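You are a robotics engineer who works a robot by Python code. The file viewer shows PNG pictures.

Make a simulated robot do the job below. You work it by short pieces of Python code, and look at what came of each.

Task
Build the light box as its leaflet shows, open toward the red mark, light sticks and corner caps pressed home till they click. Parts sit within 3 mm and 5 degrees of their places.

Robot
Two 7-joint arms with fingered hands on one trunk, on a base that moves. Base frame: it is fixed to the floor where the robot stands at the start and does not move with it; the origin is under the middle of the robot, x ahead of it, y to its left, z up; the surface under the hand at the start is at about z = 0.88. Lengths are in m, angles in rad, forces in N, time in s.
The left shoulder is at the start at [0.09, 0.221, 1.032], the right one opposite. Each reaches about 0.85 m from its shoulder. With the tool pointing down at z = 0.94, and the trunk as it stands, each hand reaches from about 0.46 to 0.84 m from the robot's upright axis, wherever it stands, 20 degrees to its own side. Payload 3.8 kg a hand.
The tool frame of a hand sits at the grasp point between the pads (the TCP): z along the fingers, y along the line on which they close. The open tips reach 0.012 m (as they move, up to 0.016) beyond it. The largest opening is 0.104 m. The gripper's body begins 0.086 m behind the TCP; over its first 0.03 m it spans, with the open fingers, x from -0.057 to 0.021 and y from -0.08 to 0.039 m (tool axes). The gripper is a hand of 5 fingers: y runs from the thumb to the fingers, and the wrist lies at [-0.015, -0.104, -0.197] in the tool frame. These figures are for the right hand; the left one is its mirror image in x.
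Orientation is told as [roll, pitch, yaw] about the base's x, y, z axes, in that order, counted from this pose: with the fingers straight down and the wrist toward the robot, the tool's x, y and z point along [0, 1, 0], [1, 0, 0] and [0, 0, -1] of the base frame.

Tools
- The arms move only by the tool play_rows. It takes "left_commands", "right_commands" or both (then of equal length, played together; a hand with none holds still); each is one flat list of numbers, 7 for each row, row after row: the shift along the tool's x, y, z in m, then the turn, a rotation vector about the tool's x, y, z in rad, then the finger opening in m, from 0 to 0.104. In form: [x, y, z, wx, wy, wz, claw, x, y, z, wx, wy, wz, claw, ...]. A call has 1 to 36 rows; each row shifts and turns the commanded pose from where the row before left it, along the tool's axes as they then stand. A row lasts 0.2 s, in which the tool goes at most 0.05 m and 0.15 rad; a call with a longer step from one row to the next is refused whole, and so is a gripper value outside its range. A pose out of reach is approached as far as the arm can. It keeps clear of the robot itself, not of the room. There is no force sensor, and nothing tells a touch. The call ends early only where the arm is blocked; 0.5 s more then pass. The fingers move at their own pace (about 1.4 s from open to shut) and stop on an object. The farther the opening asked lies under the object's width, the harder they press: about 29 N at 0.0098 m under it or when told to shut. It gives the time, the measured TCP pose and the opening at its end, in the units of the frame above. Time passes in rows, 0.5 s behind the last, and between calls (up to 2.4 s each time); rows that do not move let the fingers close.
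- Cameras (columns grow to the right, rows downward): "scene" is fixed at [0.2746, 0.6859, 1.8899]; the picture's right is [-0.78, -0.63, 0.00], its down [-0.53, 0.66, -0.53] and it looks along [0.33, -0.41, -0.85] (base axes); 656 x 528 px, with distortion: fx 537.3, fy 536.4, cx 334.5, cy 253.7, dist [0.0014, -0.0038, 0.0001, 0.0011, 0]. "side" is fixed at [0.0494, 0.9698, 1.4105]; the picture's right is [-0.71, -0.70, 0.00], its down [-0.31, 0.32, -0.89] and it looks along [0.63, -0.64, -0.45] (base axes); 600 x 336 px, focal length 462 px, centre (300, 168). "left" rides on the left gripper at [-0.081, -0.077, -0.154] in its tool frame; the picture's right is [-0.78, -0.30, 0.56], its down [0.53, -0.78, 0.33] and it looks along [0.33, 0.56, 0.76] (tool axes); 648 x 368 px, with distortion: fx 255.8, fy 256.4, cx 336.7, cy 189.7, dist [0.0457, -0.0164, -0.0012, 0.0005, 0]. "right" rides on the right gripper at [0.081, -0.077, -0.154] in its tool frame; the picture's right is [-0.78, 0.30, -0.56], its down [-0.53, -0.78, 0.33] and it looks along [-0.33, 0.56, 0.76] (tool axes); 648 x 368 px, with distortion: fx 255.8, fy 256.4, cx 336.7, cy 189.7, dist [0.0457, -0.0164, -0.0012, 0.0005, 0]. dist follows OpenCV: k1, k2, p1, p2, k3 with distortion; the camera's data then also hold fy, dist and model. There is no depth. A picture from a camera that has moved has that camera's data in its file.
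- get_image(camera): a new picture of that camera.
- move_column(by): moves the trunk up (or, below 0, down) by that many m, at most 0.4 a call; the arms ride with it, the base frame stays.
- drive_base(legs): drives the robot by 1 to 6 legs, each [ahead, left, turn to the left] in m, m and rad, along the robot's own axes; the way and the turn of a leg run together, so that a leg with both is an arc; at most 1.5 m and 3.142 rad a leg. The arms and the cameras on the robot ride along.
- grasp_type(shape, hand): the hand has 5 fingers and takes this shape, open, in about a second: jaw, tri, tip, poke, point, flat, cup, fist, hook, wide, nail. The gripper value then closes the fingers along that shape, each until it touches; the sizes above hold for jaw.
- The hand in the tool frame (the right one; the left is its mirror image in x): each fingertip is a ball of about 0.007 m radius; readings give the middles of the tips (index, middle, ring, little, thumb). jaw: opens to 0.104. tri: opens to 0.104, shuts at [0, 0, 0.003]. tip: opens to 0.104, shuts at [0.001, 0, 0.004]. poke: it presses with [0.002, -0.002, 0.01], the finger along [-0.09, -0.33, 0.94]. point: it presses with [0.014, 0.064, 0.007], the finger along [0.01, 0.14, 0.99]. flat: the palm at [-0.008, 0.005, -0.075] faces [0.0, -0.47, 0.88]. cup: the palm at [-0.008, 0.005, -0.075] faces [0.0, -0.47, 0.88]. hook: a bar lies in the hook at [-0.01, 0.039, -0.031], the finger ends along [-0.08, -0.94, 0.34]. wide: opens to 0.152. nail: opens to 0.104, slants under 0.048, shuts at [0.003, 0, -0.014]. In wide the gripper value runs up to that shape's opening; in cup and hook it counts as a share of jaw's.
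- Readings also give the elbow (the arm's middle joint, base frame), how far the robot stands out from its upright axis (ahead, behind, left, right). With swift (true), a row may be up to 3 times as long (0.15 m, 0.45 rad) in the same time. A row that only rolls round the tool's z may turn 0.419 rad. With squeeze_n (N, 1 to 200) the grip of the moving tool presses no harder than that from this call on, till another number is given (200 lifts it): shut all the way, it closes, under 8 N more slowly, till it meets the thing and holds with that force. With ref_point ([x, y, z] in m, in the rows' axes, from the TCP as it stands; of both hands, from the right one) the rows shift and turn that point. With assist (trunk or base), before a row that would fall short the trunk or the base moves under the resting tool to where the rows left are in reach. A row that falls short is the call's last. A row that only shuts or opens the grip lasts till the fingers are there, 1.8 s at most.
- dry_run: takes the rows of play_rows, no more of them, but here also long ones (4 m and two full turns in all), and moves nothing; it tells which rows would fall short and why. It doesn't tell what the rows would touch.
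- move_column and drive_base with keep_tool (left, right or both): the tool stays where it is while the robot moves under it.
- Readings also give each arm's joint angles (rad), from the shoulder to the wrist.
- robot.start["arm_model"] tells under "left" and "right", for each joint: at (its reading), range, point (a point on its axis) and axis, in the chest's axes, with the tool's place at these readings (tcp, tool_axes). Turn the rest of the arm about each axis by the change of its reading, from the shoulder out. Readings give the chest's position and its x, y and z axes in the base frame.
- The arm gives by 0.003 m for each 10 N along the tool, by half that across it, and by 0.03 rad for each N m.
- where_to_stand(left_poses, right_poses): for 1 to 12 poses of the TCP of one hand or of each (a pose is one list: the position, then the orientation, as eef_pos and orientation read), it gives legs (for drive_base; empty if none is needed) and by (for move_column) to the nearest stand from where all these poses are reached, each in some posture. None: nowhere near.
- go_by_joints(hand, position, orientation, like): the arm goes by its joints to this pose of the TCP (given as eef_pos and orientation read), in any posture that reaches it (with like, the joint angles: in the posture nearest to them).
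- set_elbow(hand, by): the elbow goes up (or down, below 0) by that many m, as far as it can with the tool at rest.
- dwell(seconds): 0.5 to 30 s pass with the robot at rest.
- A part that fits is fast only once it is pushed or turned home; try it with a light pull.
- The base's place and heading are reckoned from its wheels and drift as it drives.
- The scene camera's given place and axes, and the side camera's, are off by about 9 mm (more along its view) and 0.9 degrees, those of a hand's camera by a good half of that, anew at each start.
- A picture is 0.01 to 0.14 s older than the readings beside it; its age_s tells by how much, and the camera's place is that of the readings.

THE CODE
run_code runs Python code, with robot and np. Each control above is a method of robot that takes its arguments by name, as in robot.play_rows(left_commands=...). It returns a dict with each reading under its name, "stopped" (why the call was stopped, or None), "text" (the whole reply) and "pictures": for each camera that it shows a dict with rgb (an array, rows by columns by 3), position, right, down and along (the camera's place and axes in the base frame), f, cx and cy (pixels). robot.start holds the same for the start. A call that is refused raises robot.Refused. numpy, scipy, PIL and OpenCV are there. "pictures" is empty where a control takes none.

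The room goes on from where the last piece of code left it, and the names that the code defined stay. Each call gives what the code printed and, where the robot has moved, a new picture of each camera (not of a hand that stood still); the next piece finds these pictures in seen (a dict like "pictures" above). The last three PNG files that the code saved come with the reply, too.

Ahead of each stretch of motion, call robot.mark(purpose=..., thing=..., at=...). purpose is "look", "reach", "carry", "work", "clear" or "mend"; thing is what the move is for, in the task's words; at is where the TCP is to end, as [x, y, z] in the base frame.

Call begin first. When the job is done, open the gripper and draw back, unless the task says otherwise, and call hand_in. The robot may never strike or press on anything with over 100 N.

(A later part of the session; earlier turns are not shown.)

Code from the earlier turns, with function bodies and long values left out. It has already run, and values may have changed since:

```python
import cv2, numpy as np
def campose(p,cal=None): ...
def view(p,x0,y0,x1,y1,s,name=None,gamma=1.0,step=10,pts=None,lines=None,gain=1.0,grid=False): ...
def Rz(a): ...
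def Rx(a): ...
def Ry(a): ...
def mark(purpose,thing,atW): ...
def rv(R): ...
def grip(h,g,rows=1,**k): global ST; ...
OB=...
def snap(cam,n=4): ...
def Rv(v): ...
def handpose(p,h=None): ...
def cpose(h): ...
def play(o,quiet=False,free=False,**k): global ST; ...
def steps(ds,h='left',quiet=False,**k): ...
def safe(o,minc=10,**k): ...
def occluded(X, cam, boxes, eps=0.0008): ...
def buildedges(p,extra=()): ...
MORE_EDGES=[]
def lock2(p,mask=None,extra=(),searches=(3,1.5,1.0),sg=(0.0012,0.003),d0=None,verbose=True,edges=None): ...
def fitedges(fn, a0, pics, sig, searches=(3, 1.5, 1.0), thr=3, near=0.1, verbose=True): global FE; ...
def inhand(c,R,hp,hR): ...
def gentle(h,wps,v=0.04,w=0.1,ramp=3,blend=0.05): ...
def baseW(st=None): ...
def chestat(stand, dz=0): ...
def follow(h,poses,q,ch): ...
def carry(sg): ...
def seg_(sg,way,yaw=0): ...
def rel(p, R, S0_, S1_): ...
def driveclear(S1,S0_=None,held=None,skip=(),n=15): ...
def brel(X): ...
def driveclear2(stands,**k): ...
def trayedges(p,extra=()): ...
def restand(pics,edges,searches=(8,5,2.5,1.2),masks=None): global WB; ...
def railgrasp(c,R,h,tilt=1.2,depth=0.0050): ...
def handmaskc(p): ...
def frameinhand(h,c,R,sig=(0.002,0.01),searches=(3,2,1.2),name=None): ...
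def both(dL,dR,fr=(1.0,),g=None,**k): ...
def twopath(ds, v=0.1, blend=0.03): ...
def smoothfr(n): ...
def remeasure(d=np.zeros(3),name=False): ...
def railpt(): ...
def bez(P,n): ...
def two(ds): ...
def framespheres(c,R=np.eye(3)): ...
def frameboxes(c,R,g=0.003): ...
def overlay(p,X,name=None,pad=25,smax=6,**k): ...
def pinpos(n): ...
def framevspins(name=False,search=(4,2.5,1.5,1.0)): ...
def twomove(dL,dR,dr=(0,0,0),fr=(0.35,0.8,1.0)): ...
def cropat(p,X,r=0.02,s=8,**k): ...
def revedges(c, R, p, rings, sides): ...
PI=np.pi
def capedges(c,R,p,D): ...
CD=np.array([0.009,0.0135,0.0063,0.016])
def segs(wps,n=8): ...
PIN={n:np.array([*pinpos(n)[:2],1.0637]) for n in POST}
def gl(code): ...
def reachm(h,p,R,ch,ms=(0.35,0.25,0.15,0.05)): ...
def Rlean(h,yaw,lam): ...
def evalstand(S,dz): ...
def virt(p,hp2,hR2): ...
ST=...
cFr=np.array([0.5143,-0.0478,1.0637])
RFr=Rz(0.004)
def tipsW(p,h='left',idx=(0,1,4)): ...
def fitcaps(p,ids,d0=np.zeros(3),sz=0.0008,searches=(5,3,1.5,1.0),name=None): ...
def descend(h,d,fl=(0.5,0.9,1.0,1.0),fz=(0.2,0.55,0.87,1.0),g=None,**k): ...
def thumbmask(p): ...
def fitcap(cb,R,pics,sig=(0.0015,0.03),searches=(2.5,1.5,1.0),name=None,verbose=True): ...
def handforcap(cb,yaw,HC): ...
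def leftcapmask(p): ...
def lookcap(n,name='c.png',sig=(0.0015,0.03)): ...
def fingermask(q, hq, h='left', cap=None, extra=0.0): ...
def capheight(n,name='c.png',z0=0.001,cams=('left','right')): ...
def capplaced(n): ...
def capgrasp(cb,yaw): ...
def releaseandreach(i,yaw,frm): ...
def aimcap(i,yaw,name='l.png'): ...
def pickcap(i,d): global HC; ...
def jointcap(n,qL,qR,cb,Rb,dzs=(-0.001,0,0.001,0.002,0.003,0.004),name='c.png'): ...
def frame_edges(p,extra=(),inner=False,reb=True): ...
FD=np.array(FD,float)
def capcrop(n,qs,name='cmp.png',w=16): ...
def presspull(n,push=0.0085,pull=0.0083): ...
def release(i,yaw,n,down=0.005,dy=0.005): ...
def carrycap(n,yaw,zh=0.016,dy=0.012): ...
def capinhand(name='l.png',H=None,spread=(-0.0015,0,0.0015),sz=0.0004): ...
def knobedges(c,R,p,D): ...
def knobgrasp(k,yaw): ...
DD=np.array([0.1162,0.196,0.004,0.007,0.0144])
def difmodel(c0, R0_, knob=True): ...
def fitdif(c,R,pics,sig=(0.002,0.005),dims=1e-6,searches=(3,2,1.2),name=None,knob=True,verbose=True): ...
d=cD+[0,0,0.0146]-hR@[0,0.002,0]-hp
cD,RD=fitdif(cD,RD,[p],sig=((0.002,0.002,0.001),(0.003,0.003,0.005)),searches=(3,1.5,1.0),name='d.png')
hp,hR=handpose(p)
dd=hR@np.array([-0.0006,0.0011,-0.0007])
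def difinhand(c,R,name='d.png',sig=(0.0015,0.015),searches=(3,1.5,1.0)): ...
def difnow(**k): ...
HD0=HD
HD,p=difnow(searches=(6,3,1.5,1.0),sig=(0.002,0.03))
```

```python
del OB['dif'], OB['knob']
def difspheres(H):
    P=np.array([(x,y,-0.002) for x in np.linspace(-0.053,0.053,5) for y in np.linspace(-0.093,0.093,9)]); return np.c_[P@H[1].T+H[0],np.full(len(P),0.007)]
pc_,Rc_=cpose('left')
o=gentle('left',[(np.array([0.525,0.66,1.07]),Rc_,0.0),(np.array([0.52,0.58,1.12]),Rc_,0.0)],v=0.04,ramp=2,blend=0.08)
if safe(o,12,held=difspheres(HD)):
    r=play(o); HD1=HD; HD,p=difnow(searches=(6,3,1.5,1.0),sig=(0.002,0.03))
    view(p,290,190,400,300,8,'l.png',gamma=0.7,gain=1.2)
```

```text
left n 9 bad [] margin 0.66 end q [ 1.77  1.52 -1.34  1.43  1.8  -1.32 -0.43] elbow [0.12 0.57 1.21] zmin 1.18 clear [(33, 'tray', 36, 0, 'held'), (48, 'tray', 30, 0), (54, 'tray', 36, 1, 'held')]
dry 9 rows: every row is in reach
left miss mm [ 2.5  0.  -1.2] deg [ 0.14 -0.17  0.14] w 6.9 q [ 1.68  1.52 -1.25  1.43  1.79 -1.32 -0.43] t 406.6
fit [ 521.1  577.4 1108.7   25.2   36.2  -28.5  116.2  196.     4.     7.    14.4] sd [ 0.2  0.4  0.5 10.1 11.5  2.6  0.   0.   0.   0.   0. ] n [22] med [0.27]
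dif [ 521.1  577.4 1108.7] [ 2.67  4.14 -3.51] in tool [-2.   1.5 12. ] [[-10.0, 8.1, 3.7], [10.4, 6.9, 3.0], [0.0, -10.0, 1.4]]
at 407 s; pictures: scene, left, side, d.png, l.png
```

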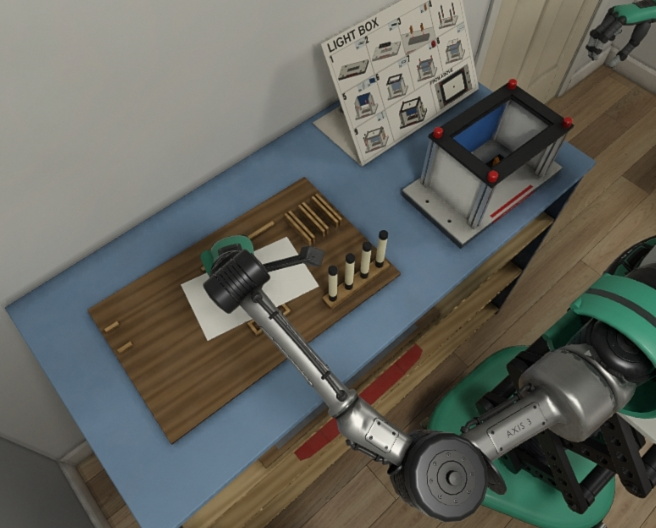

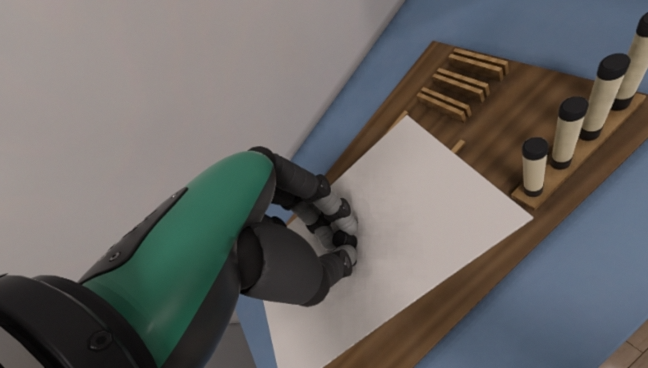

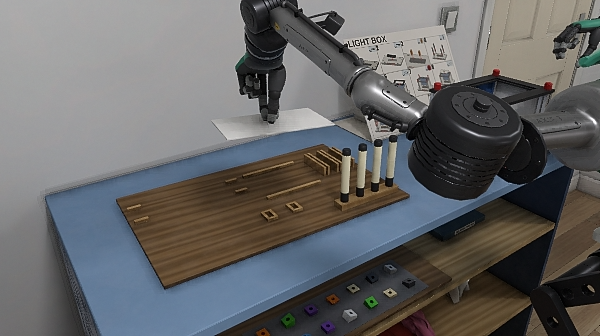

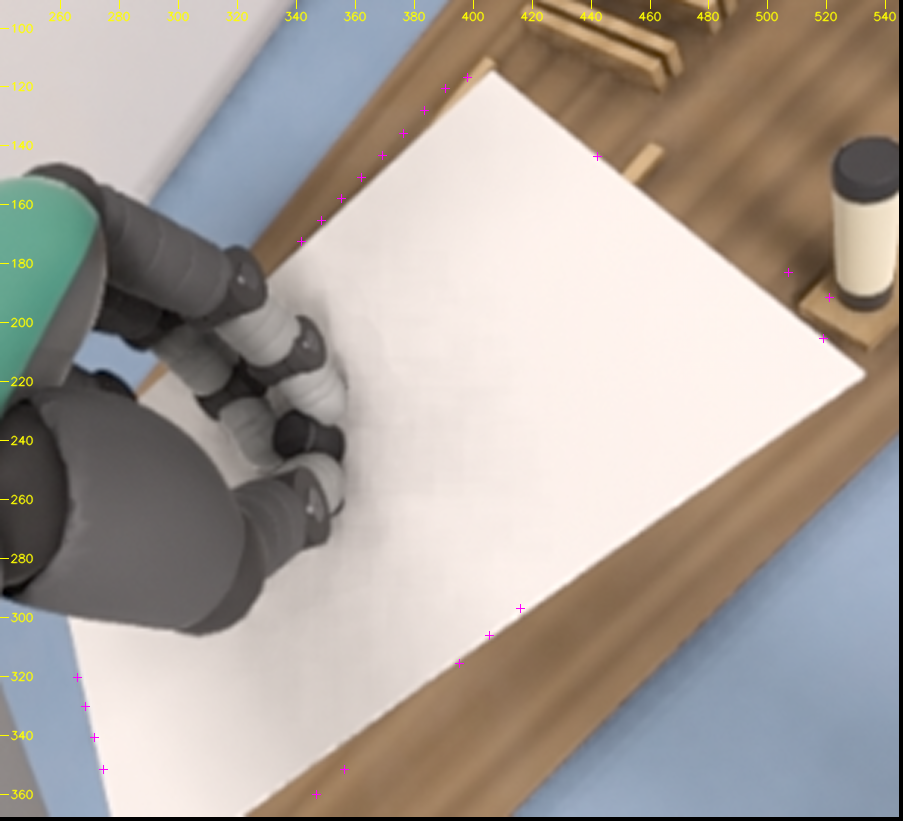

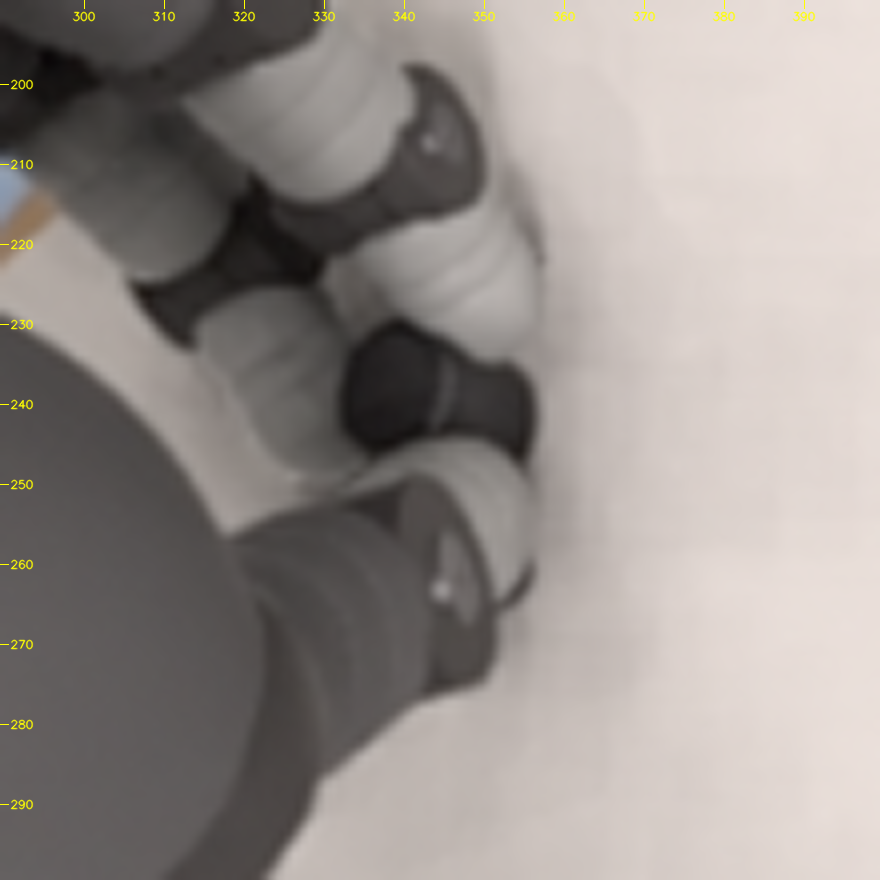

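```python
hp,hR=handpose(p); res=[]
for yz in(-4,-7,-10):
    for ty in(3,7):
        c_,R_=fitdif(hp+hR@HD1[0],Rz(np.radians(yz))@Ry(np.radians(ty))@Rx(np.radians(1.5)),[p],sig=(0.0015,0.06),searches=(8,5,2.5,1.2),knob=False,verbose=False); res.append((FE['score'],c_,R_))
print([(round(s),np.round(np.degrees(rv(R_)),1).tolist()) for s,c_,R_ in res])
s,c_,R_=max(res,key=lambda t:t[0]); HD,p=difinhand(c_,R_,searches=(2,1.0),sig=(0.002,0.03))
print(np.round(np.degrees(rv(HD[1]@HD0[1].T)),1))
```

```text
[(29, [0.0, 3.0, -9.7]), (42, [1.3, 3.7, -9.7]), (42, [1.3, 3.7, -9.7]), (42, [1.3, 3.7, -9.7]), (42, [1.3, 3.7, -9.7]), (42, [1.3, 3.7, -9.7])]
fit [ 522.1  578.5 1107.5   -0.1   -0.2   -0.   116.2  196.     4.     7.    14.4] sd [0.1 0.1 0.2 3.1 4.4 1.1 0.  0.  0.  0.  0. ] n [43] med [0.05]
dif [ 522.1  578.5 1107.5] [ 1.32  3.71 -9.66] in tool [-0.6  2.1 13.2] [[-10.0, 8.1, 3.7], [10.4, 6.9, 3.0], [0.0, -10.0, 1.4]]
[ 3.6 -0.1  9.2]
at 407 s; pictures: d.png
```

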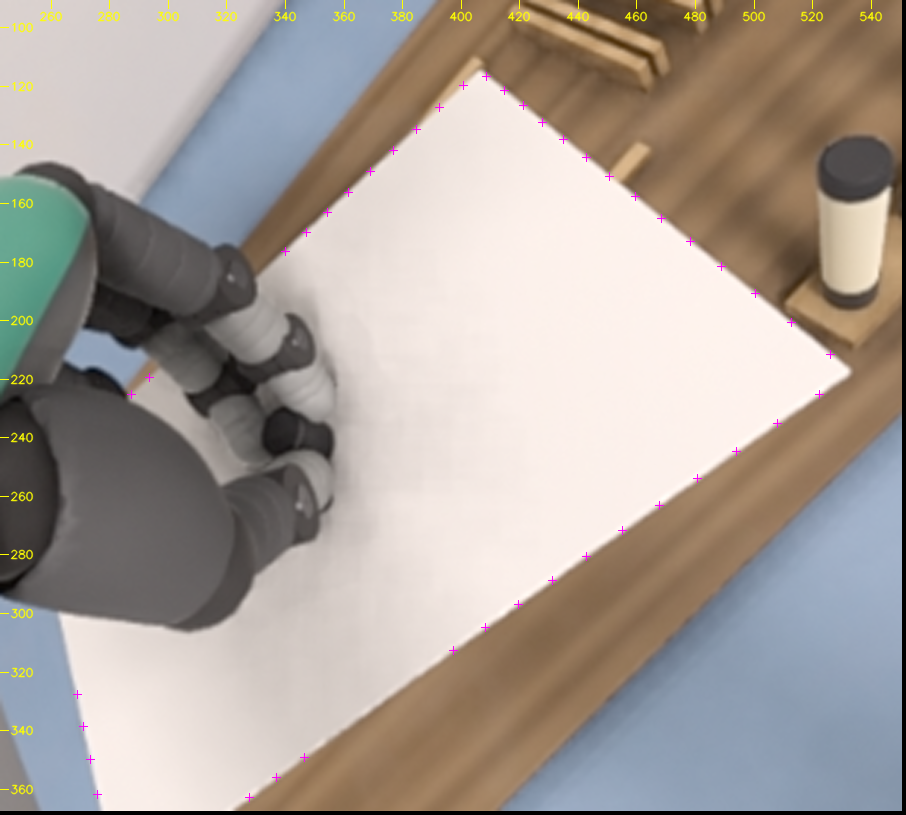

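```python
def handfordif(c,R,H):
    Rh=R@H[1].T; return c-Rh@H[0],Rh
ph,Rh=handfordif(np.array([0.518,0.55,1.115]),np.eye(3),HD); pc_,Rc_=cpose('left')
o=gentle('left',[(ph,Rh,0.0)],v=0.03,w=0.06,ramp=1)
print(len(o['left']))
if safe(o,12,held=difspheres(HD)):
    r=play(o,squeeze_n=9); HD1=HD; HD,p=difnow(searches=(8,5,2.5,1.2),sig=(0.002,0.04)); print(np.round(np.degrees(rv(HD[1]@HD1[1].T)),1))
```

```text
5
left n 5 bad [] margin 0.70 end q [ 1.68  1.62 -1.25  1.67  1.7  -1.2  -0.13] elbow [0.09 0.57 1.21] zmin 1.21 clear [(85, 'cab', 37, 3), (85, 'cab', 37, 4), (85, 'st1', 9, 3, 'held')]
dry 5 rows: every row is in reach
left miss mm [ 0.5 -0.4 -1.2] deg [-0.09  0.12  0.11] w 5.9 q [ 1.66  1.62 -1.24  1.67  1.7  -1.2  -0.13] t 408.1
fit [ 517.   548.3 1114.4  -22.3  -16.7   72.7  116.2  196.     4.     7.    14.4] sd [0.1 0.1 0.2 4.1 4.2 1.6 0.  0.  0.  0.  0. ] n [41] med [0.04]
dif [ 517.   548.3 1114.4] [-1.44 -0.75  4.2 ] in tool [-1.3  2.2 13.9] [[-8.8, 10.6, 4.2], [9.7, 7.0, 3.9], [-0.7, -9.6, 2.7]]
[-1.2 -0.8 -4.2]
at 408 s; pictures: scene, left, side, d.png
```

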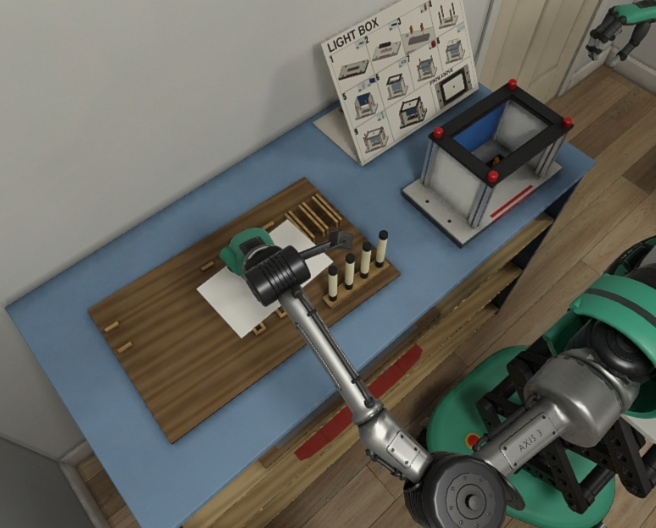

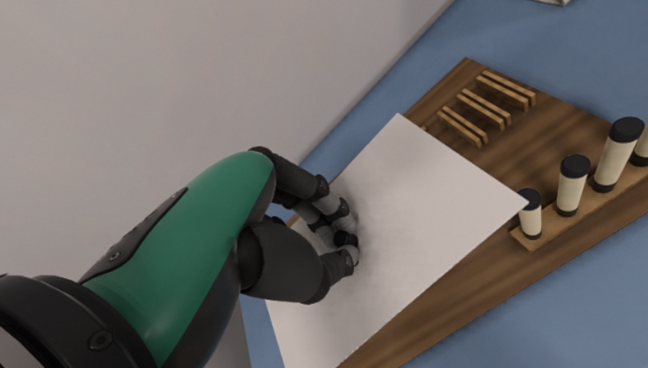

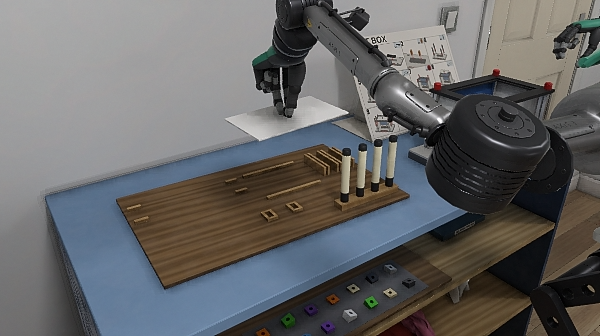

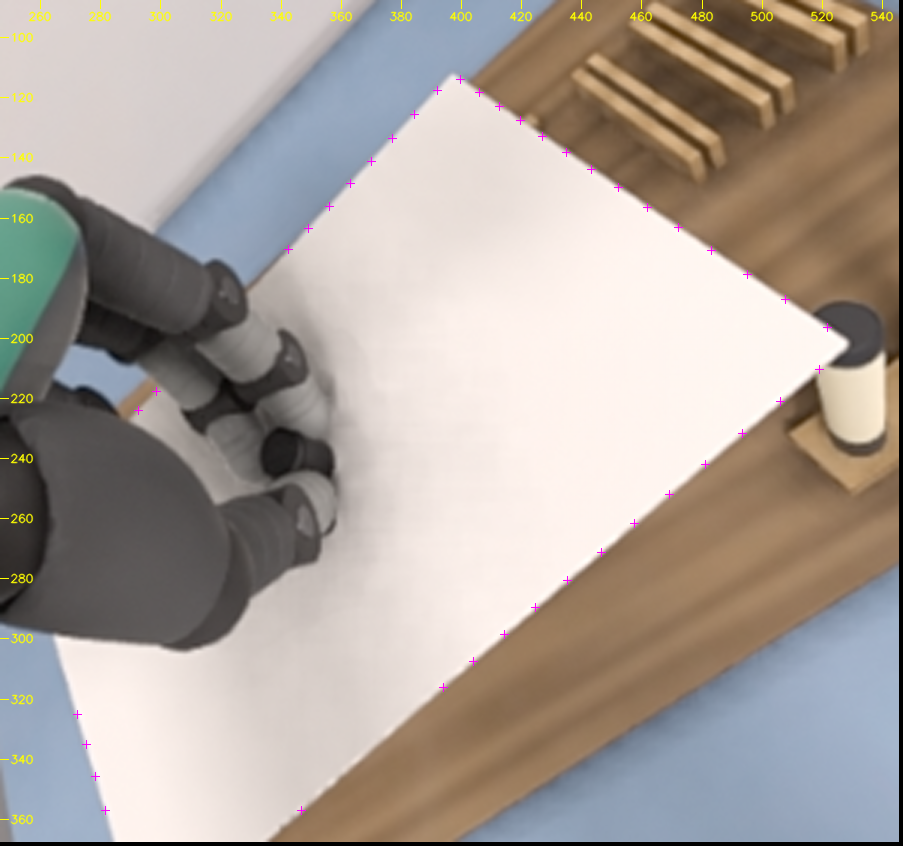

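```python
ph,Rh=handfordif(np.array([cFr[0],cFr[1],1.100]),RFr,HD)
o=gentle('left',[(ph+[0,0.12,0.022],Rh,0.0),(ph+[0,0.01,0.012],Rh,0.0),(ph,Rh,0.0)],v=0.042,w=0.06,ramp=3,blend=0.08)
if safe(o,10,held=difspheres(HD)):
    r=play(o); print(r['stopped']); HD1=HD; HD,p=difnow(searches=(8,5,2.5,1.2),sig=(0.002,0.04)); print(np.round(np.degrees(rv(HD[1]@HD1[1].T)),1))
```

```text
left n 18 bad [] margin 0.36 end q [ 1.81  0.22 -1.41  1.74  1.08 -1.54  1.24] elbow [0.37 0.31 1.25] zmin 1.21 clear [(18, 'capFL', 44, 17, 'held'), (21, 'capFL', 44, 16, 'held'), (25, 'capFL', 44, 15, 'held')]
dry 18 rows: every row is in reach
left miss mm [ 0.5 -0.   0.1] deg [-0.07  0.05  0.15] w 5.8 q [ 1.8   0.22 -1.4   1.74  1.07 -1.55  1.24] t 412.1
None
fit [ 514.6  -47.9 1101.1  -11.9  -15.3  -46.6  116.2  196.     4.     7.    14.4] sd [0.1 0.1 0.2 3.7 4.2 1.4 0.  0.  0.  0.  0. ] n [42] med [0.04]
dif [ 514.6  -47.9 1101.1] [-0.62 -0.83 -2.37] in tool [-1.4  2.1 14.1] [[-8.8, 10.6, 4.2], [9.7, 7.0, 3.9], [0.0, -10.5, 2.5]]
[-1.1 -0.6  2.6]
at 412 s; pictures: scene, left, side, d.png
```

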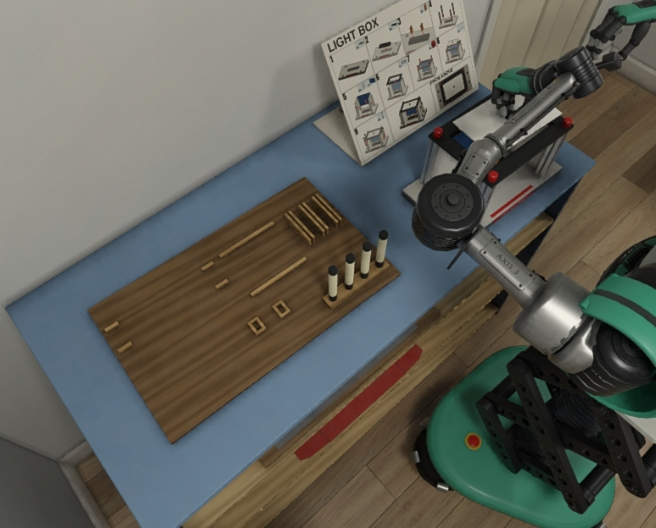

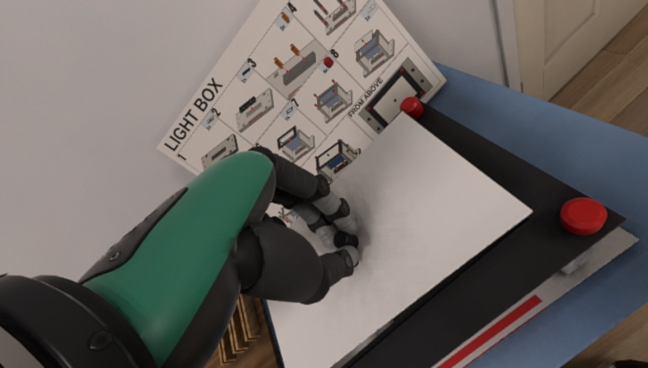

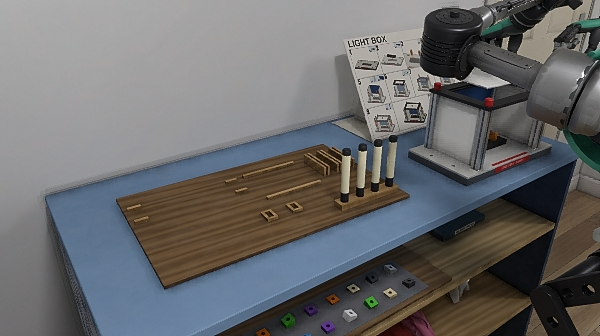

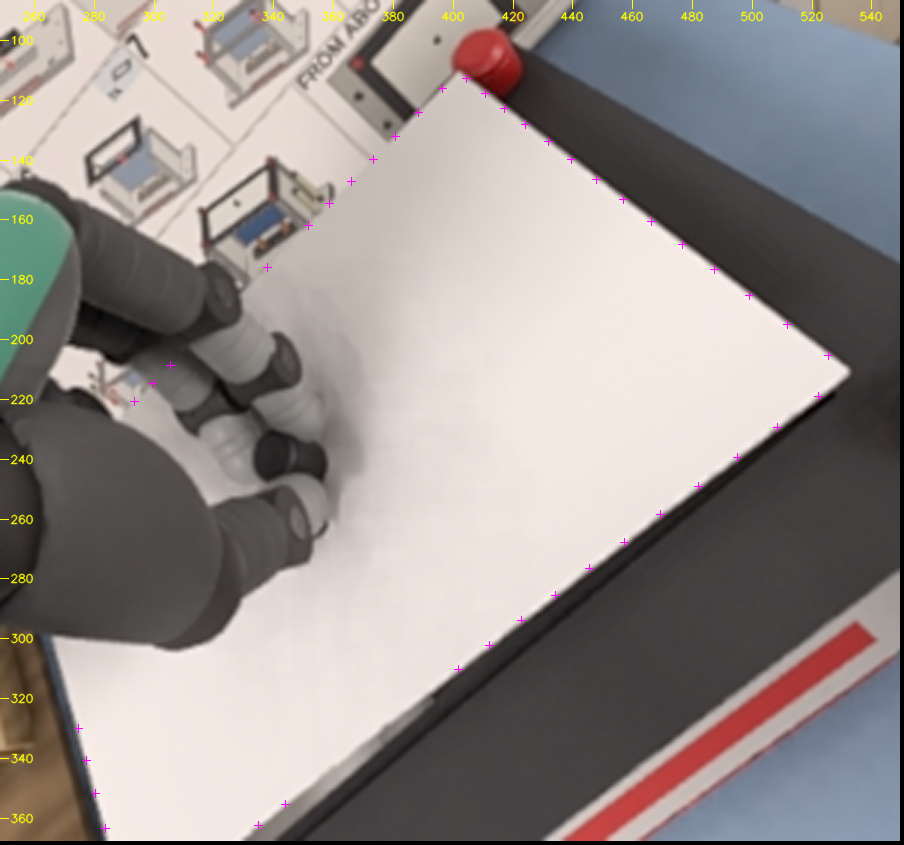

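```python
def cap_edges(p,extra=()):
    Xs=[];Ts=[]
    for n in PIN:
        X,T=revedges(PIN[n],np.eye(3),p,[(CD[0],CD[1],PI/2,1.5*PI,8)],[(CD[0],0.002,0.012,2)]); k=~occluded(X,campose(p)[1],list(extra)) if len(extra) else np.ones(len(X),bool); Xs.append(X[k]);Ts.append(T[k])
    return np.vstack(Xs),np.vstack(Ts)
def lookdif(name='d.png',search=(3,2,1.2),sig=(0.0015,0.02),show=True):
    global HD
    pl_=snap('left',6); pr_=snap('right',6); hp,hR=handpose(pl_); c0=hp+hR@HD[0]; R0_=hR@HD[1]
    pl_['mask']=handmaskc(pl_); c0,R0_=fitdif(c0,R0_,[pl_],sig=(0.002,0.03),searches=(5,2.5,1.2),knob=False,verbose=False); H=((c0-hp)@hR,hR.T@R0_)
    ex_=[(c0-R0_@[0,0,0.002],R0_,np.array([0.1162+0.004,0.196+0.004,0.006]))]
    ql_=lock2(pl_,pl_['mask'],ex_,searches=search); m=handmaskc(pr_); qr_=lock2(pr_,m,ex_,searches=search); ql_['mask']=pl_['mask']; qr_['mask']=m
    hp,hR=handpose(ql_); c1_=hp+hR@H[0]; R1_=hR@H[1]; rep=lambda c,R:(np.round((c-cFr)@RFr*1000,2).tolist(),np.round(np.degrees(rv(RFr.T@R)),2).tolist())
    print('left only',*rep(c1_,R1_))
    qr_['occ']=[(PIN[n]+[0,0,0.008],np.eye(3),np.array([0.022,0.022,0.02])) for n in PIN]
    c2,R2=fitdif(c1_,R1_,[qr_],sig=sig,searches=(2.5,1.2),knob=False,verbose=False); print('right only',*rep(c2,R2),len(FE['ob'][0][1]),np.round(np.median(np.abs(FE['es'][0])),2))
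    c3,R3=fitdif(c1_,R1_,[ql_,qr_],sig=sig,searches=(2.5,1.2),knob=False,name=name if show else None); print('joint',*rep(c3,R3))
    print('turn in hand',np.round(np.degrees(rv(H[1]@HD[1].T)),2)); HD=H
    return ql_,qr_,c3,R3
qL,qR,c3,R3=lookdif()
```

```text
left lock n 53 / 104 med 0.11 d [ 3.2 -4.9 -9.6  2.4 14.3  1.1]
right lock n 251 / 266 med 0.14 d [-0.6 -1.1 -0.7  0.3 -2.2  0.4]
left only [1.03, -4.57, 26.51] [-0.44, -0.09, -2.53]
right only [2.43, -4.98, 26.41] [-0.28, 0.4, -2.35] 26 0.05
fit [ 515.3  -52.2 1090.5   -6.9   10.4   -2.7  116.2  196.     4.     7.    14.4] sd [0.1 0.1 0.1 2.4 3.3 1.1 0.  0.  0.  0.  0. ] n [41, 25] med [0.06, 0.84]
joint [0.99, -4.39, 26.8] [-0.85, 0.5, -2.68]
turn in hand [-0.06  0.07 -0.01]
at 412 s; pictures: d.png
```

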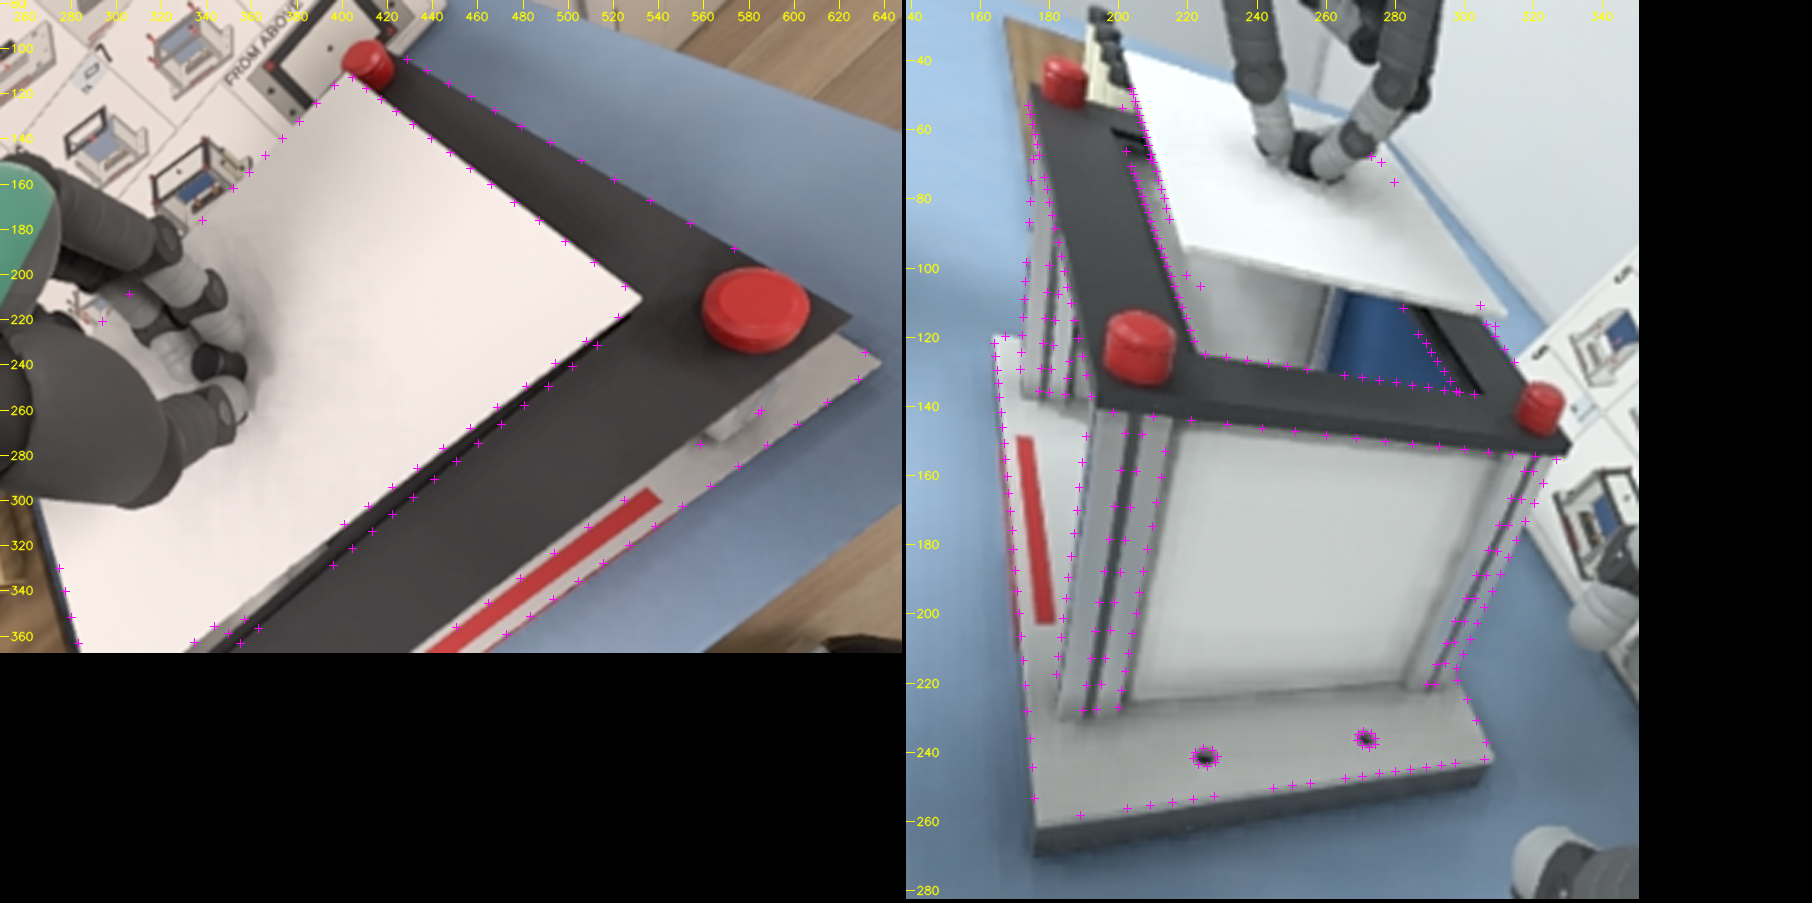

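```python
MORE_EDGES[:]=[lambda p,extra=():frame_edges(p,extra,inner=True,reb=(p['cam']=='left')),cap_edges]
pl_=snap('left',6); pl_['mask']=handmaskc(pl_); hp,hR=handpose(pl_); c0=hp+hR@HD[0]; R0_=hR@HD[1]; ex_=[(c0-R0_@[0,0,0.002],R0_,np.array([0.1162+0.004,0.196+0.004,0.006]))]
X,T=buildedges(pl_,ex_); view(pl_,330,80,648,368,3,'a.png',gamma=0.7,gain=1.3,pts=list(X))
q=lock2(pl_,pl_['mask'],ex_,searches=(5,3,2,1.2),sg=(0.001,0.002)); view(q,330,80,648,368,3,'b.png',gamma=0.7,gain=1.3,pts=list(X))
```

```text
left lock n 81 / 141 med 0.14 d [-1.4 -1.4 -1.   1.1  1.8 -0.4]
at 412 s; pictures: a.png, b.png
```

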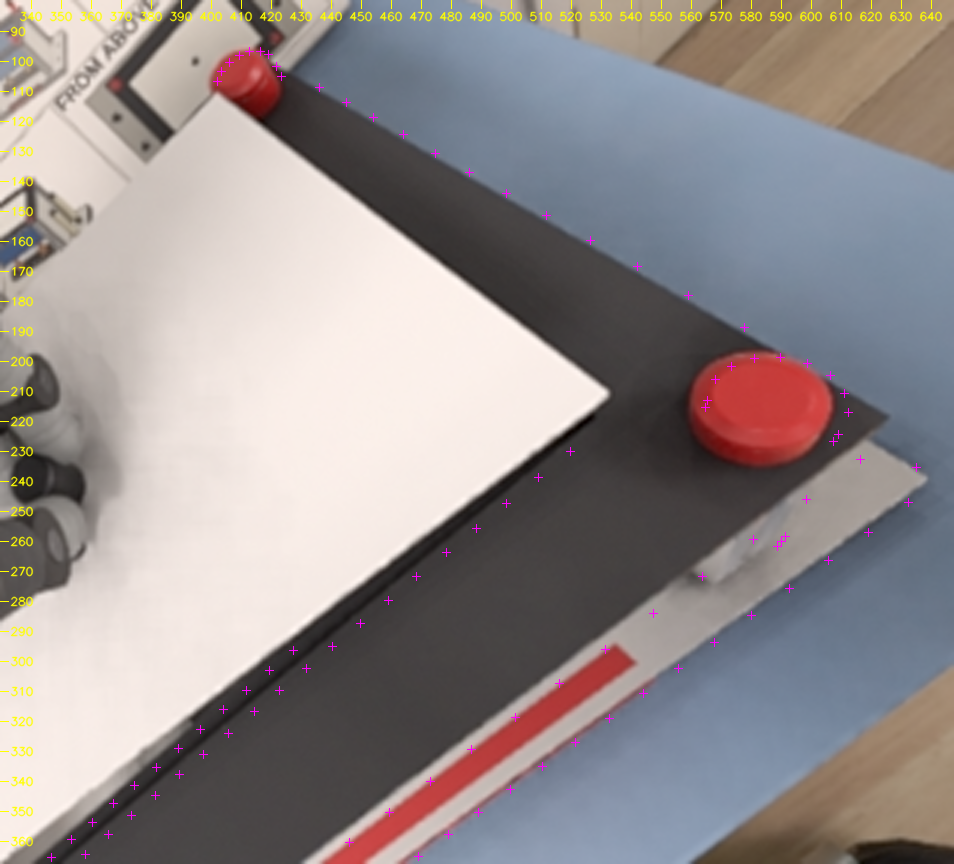

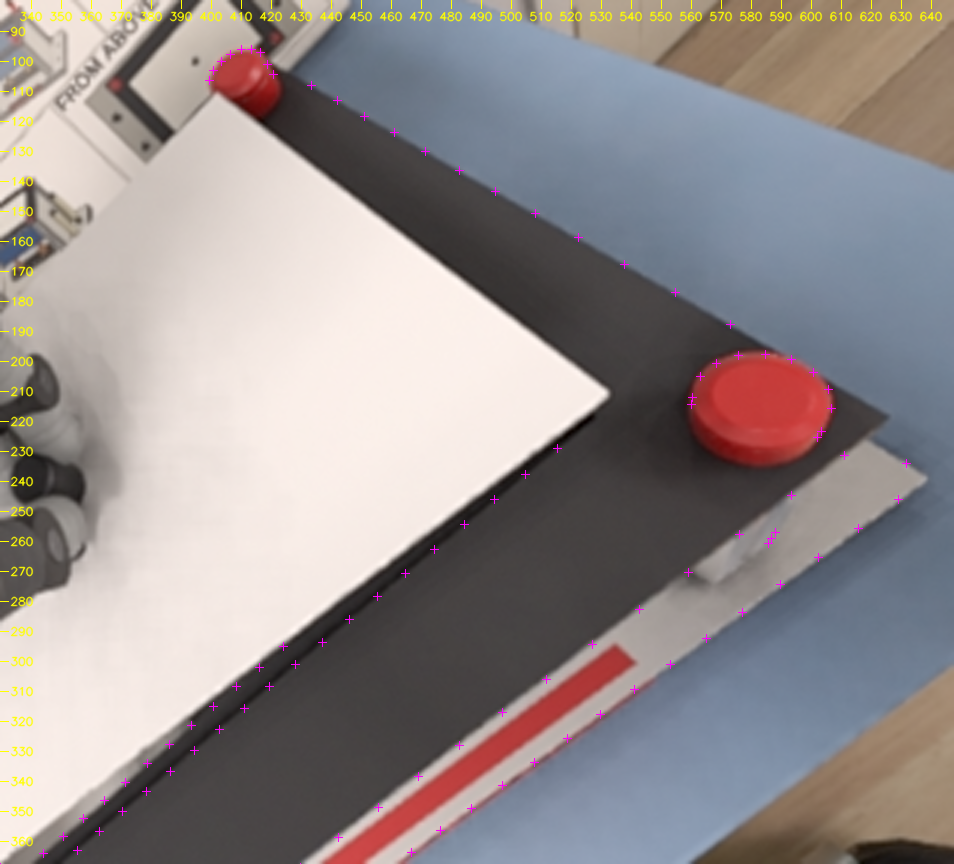

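```python
def lookdif(name='d.png',sig=(0.0015,0.02),show=True):
    global HD
    pl_=snap('left',6); pr_=snap('right',6); hp,hR=handpose(pl_); c0=hp+hR@HD[0]; R0_=hR@HD[1]
    pl_['mask']=handmaskc(pl_); c0,R0_=fitdif(c0,R0_,[pl_],sig=(0.002,0.03),searches=(5,2.5,1.2),knob=False,verbose=False); H=((c0-hp)@hR,hR.T@R0_)
    ex_=[(c0-R0_@[0,0,0.002],R0_,np.array([0.1162+0.004,0.196+0.004,0.006]))]
    ql_=lock2(pl_,pl_['mask'],ex_,searches=(5,3,2,1.2),sg=(0.001,0.002)); m=handmaskc(pr_); qr_=lock2(pr_,m,ex_,searches=(3,2,1.2)); ql_['mask']=pl_['mask']; qr_['mask']=m
    hp,hR=handpose(ql_); c1_=hp+hR@H[0]; R1_=hR@H[1]; rep=lambda c,R:(np.round((c-cFr)@RFr*1000,2).tolist(),np.round(np.degrees(rv(RFr.T@R)),2).tolist())
    print('left only',*rep(c1_,R1_))
    qr_['occ']=[(PIN[n]+[0,0,0.008],np.eye(3),np.array([0.022,0.022,0.02])) for n in PIN]
    c2,R2=fitdif(c1_,R1_,[qr_],sig=(0.0007,0.005),searches=(2.5,1.2),knob=False,verbose=False); print('right only',*rep(c2,R2),len(FE['ob'][0][1]),np.round(np.median(np.abs(FE['es'][0])),2))
    c3,R3=fitdif(c1_,R1_,[ql_,qr_],sig=sig,searches=(2.5,1.2),knob=False,name=name if show else None); print('joint',*rep(c3,R3))
    print('turn in hand',np.round(np.degrees(rv(H[1]@HD[1].T)),2),'in tool',np.round(H[0]*1000,1)); HD=H
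    return ql_,qr_,c3,R3
qL,qR,c3,R3=lookdif()
```

```text
left lock n 81 / 141 med 0.14 d [-1.4 -1.4 -1.   1.1  1.8 -0.3]
right lock n 281 / 302 med 0.14 d [-0.8 -1.3 -1.   1.  -2.5  0. ]
left only [-1.38, -1.41, 36.28] [-0.5, -0.81, -2.61]
right only [-1.4, -0.59, 36.52] [-0.91, -0.61, -2.67] 61 0.1
fit [ 512.8  -49.  1100.4   -8.     8.1   -2.   116.2  196.     4.     7.    14.4] sd [0.1 0.1 0.1 1.1 1.7 0.9 0.  0.  0.  0.  0. ] n [42, 62] med [0.06, 0.09]
joint [-1.52, -1.18, 36.66] [-0.97, -0.35, -2.72]
turn in hand [-0. -0. -0.] in tool [-1.4  2.1 14.1]
at 412 s; pictures: d.png
```

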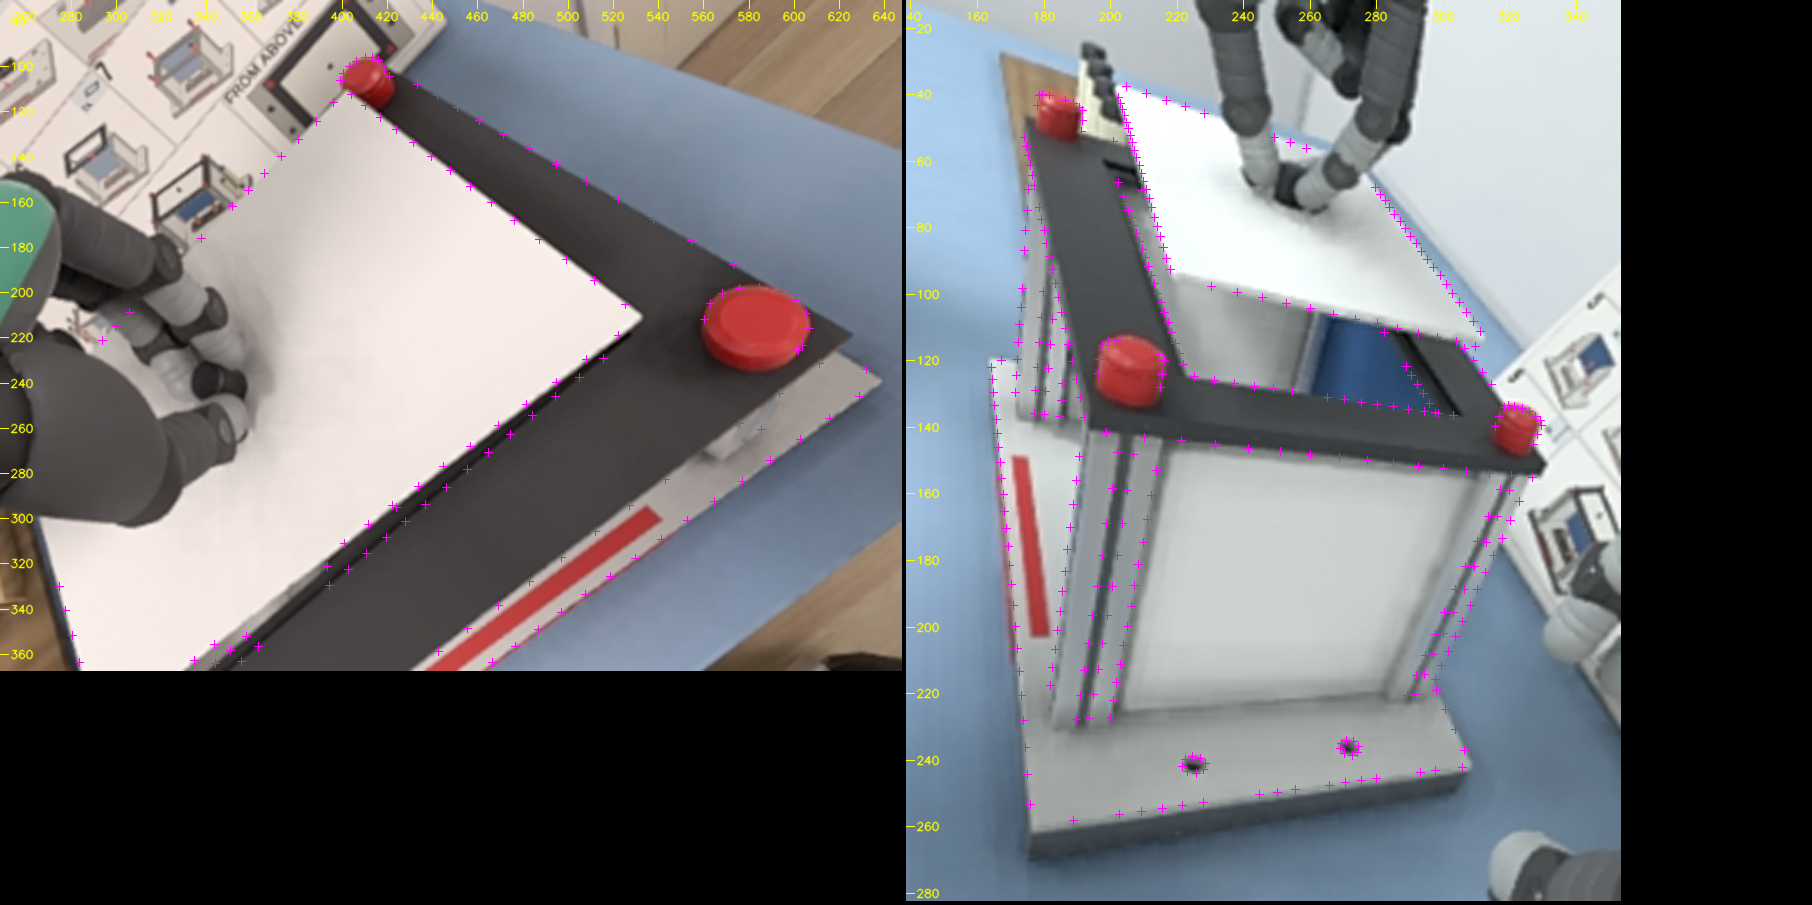

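```python
def movedif(c3,R3,ztop,k=(0.85,0.85,0.95),dxy=(0,0),dyaw=0,fl=(0.5,0.85,1,1,1),fz=(0.12,0.38,0.68,0.9,1),Rt=None):
    Rt=RFr@Rz(np.radians(dyaw)) if Rt is None else Rt
    w=rv(Rt@R3.T)*np.array(k); d=cFr+RFr@np.r_[dxy,ztop]-c3; p,R=cpose('left'); a=R@HD[0]; o=[]
    for f,g in zip(fl,fz):
        Rn=Rv(w*f); o.append((p+a-Rn@a+d*[f,f,g],Rn@R,0.0))
    print('move',np.round(d*1000,2),np.round(np.degrees(w),2)); return play({'left':o})
r=movedif(c3,R3,0.008)
qL,qR,c3,R3=lookdif()
```

```text
move [  1.52   1.18 -28.66] [0.82 0.3  2.59]
left miss mm [-0.6 -1.1 -0.2] deg [0.09 0.22 0.01] w 5.8 q [ 1.78  0.2  -1.45  1.74  1.04 -1.54  1.3 ] t 413.4
left lock n 74 / 145 med 0.13 d [-1.5 -2.6  0.2  3.4  0.8 -0.5]
right lock n 270 / 300 med 0.16 d [-0.9 -1.3 -1.3  1.8 -3.2  0.3]
left only [-0.48, -0.59, 7.34] [0.42, -0.22, -0.13]
right only [0.56, -1.75, 6.62] [0.94, -0.22, 0.17] 58 0.1
fit [ 514.1  -48.7 1070.5    9.7   -9.1    1.6  116.2  196.     4.     7.    14.4] sd [0.1 0.1 0.1 1.3 1.8 0.9 0.  0.  0.  0.  0. ] n [44, 57] med [0.11, 0.31]
joint [-0.2, -0.88, 6.78] [0.98, -0.75, -0.04]
turn in hand [ 0.11 -0.12  0.02] in tool [-1.3  2.2 14.1]
at 413 s; pictures: scene, left, side, d.png
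```

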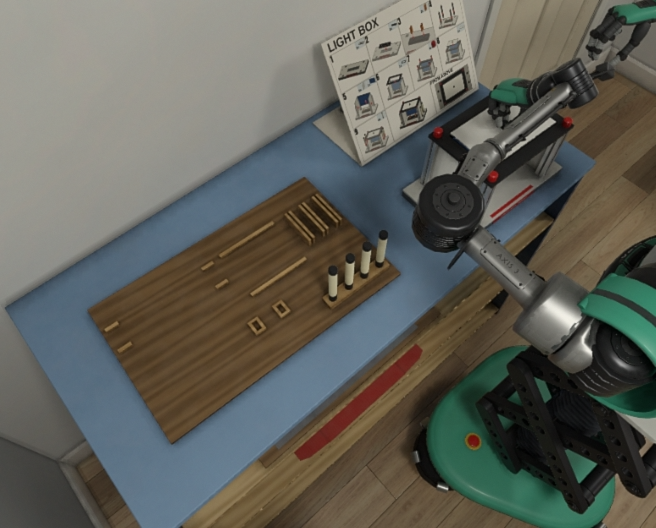

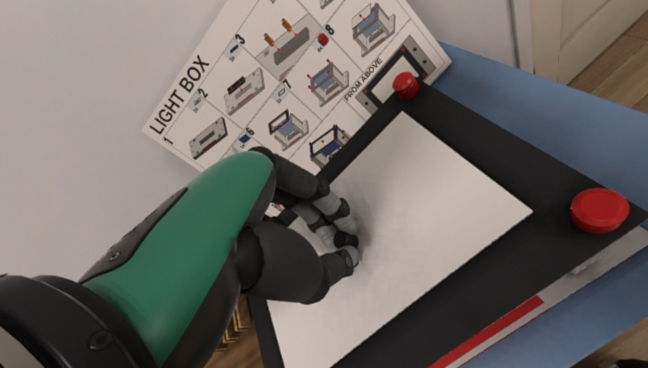

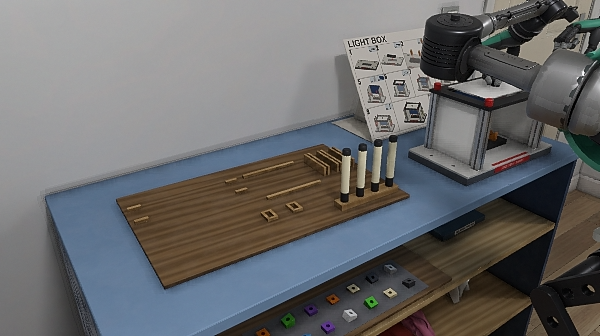

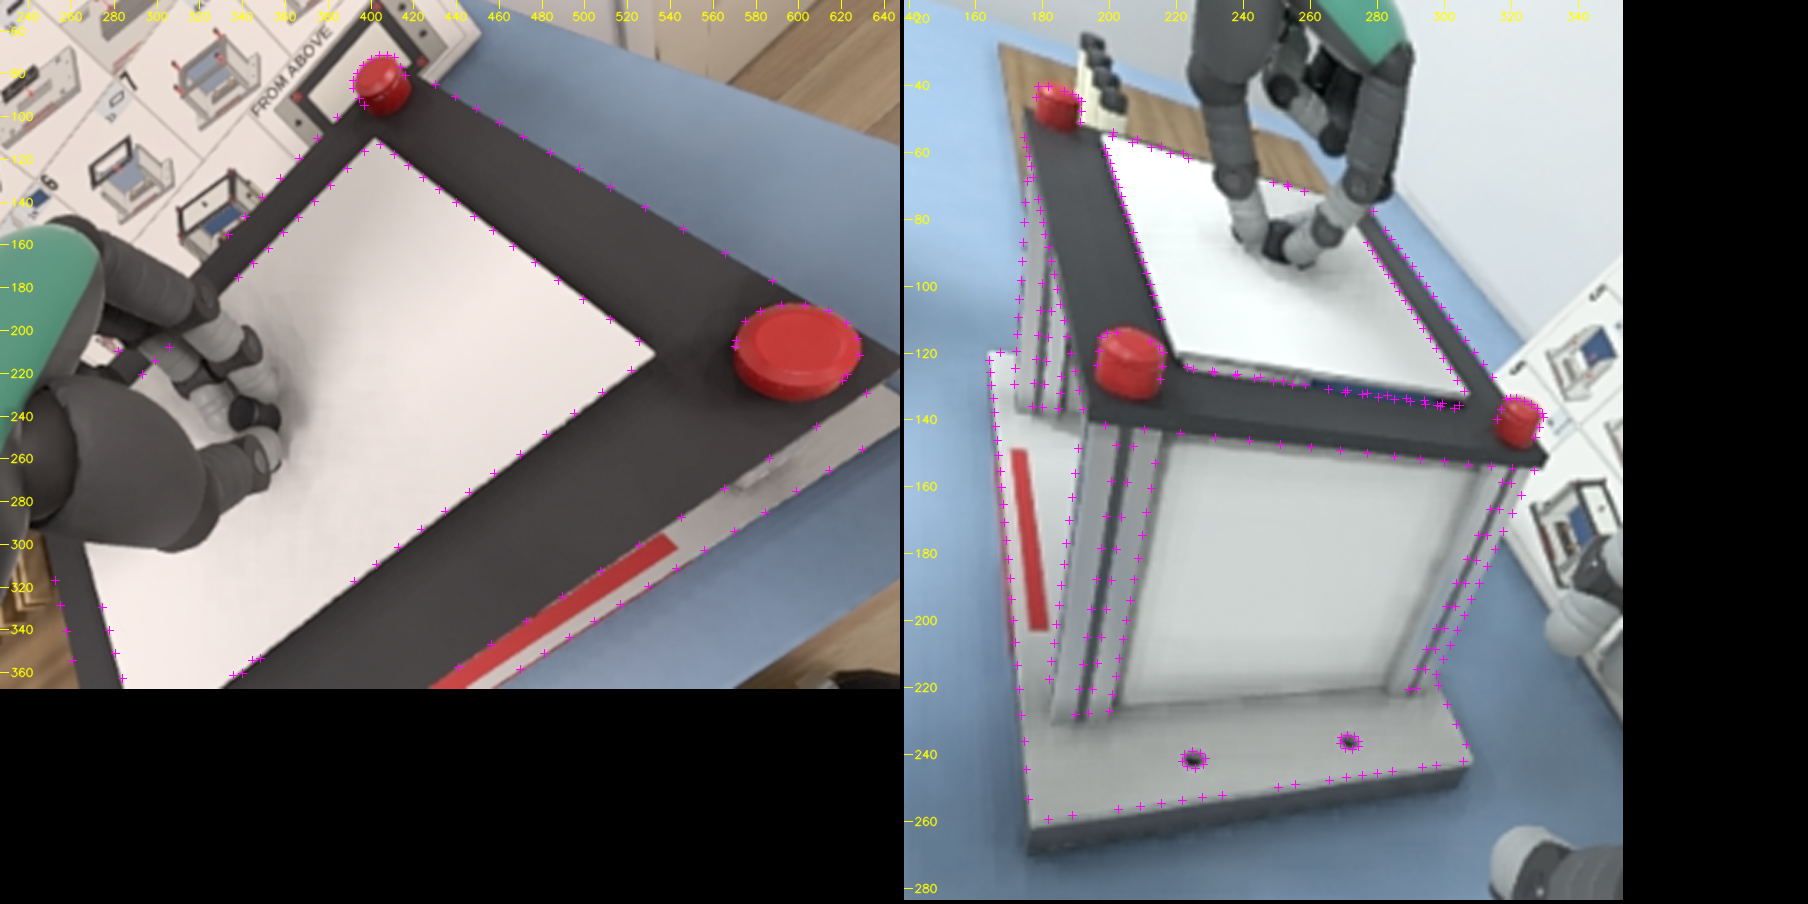

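```python
hp,hR=handpose(qL); c1_=hp+hR@HD[0]; R1_=hR@HD[1]
def difcorners(c,R):
    return np.array([c+R@[sx*DD[0]/2,sy*DD[1]/2,z] for sx in(-1,1) for sy in(-1,1) for z in(0,-0.004)])
def rebcorners(): return np.array([cFr+RFr@[sx*FD[2]/2,sy*FD[3]/2,0] for sx in(-1,1) for sy in(-1,1)])
view(qR,190,45,320,145,8,'a.png',gamma=0.8,gain=1.0,pts=list(difcorners(c1_,R1_))+list(rebcorners()),step=10)
view(qL,480,170,560,250,10,'b.png',gamma=0.5,gain=1.3,pts=list(difcorners(c1_,R1_))+list(rebcorners()),step=10)
```

```text
at 413 s; pictures: a.png, b.png
```

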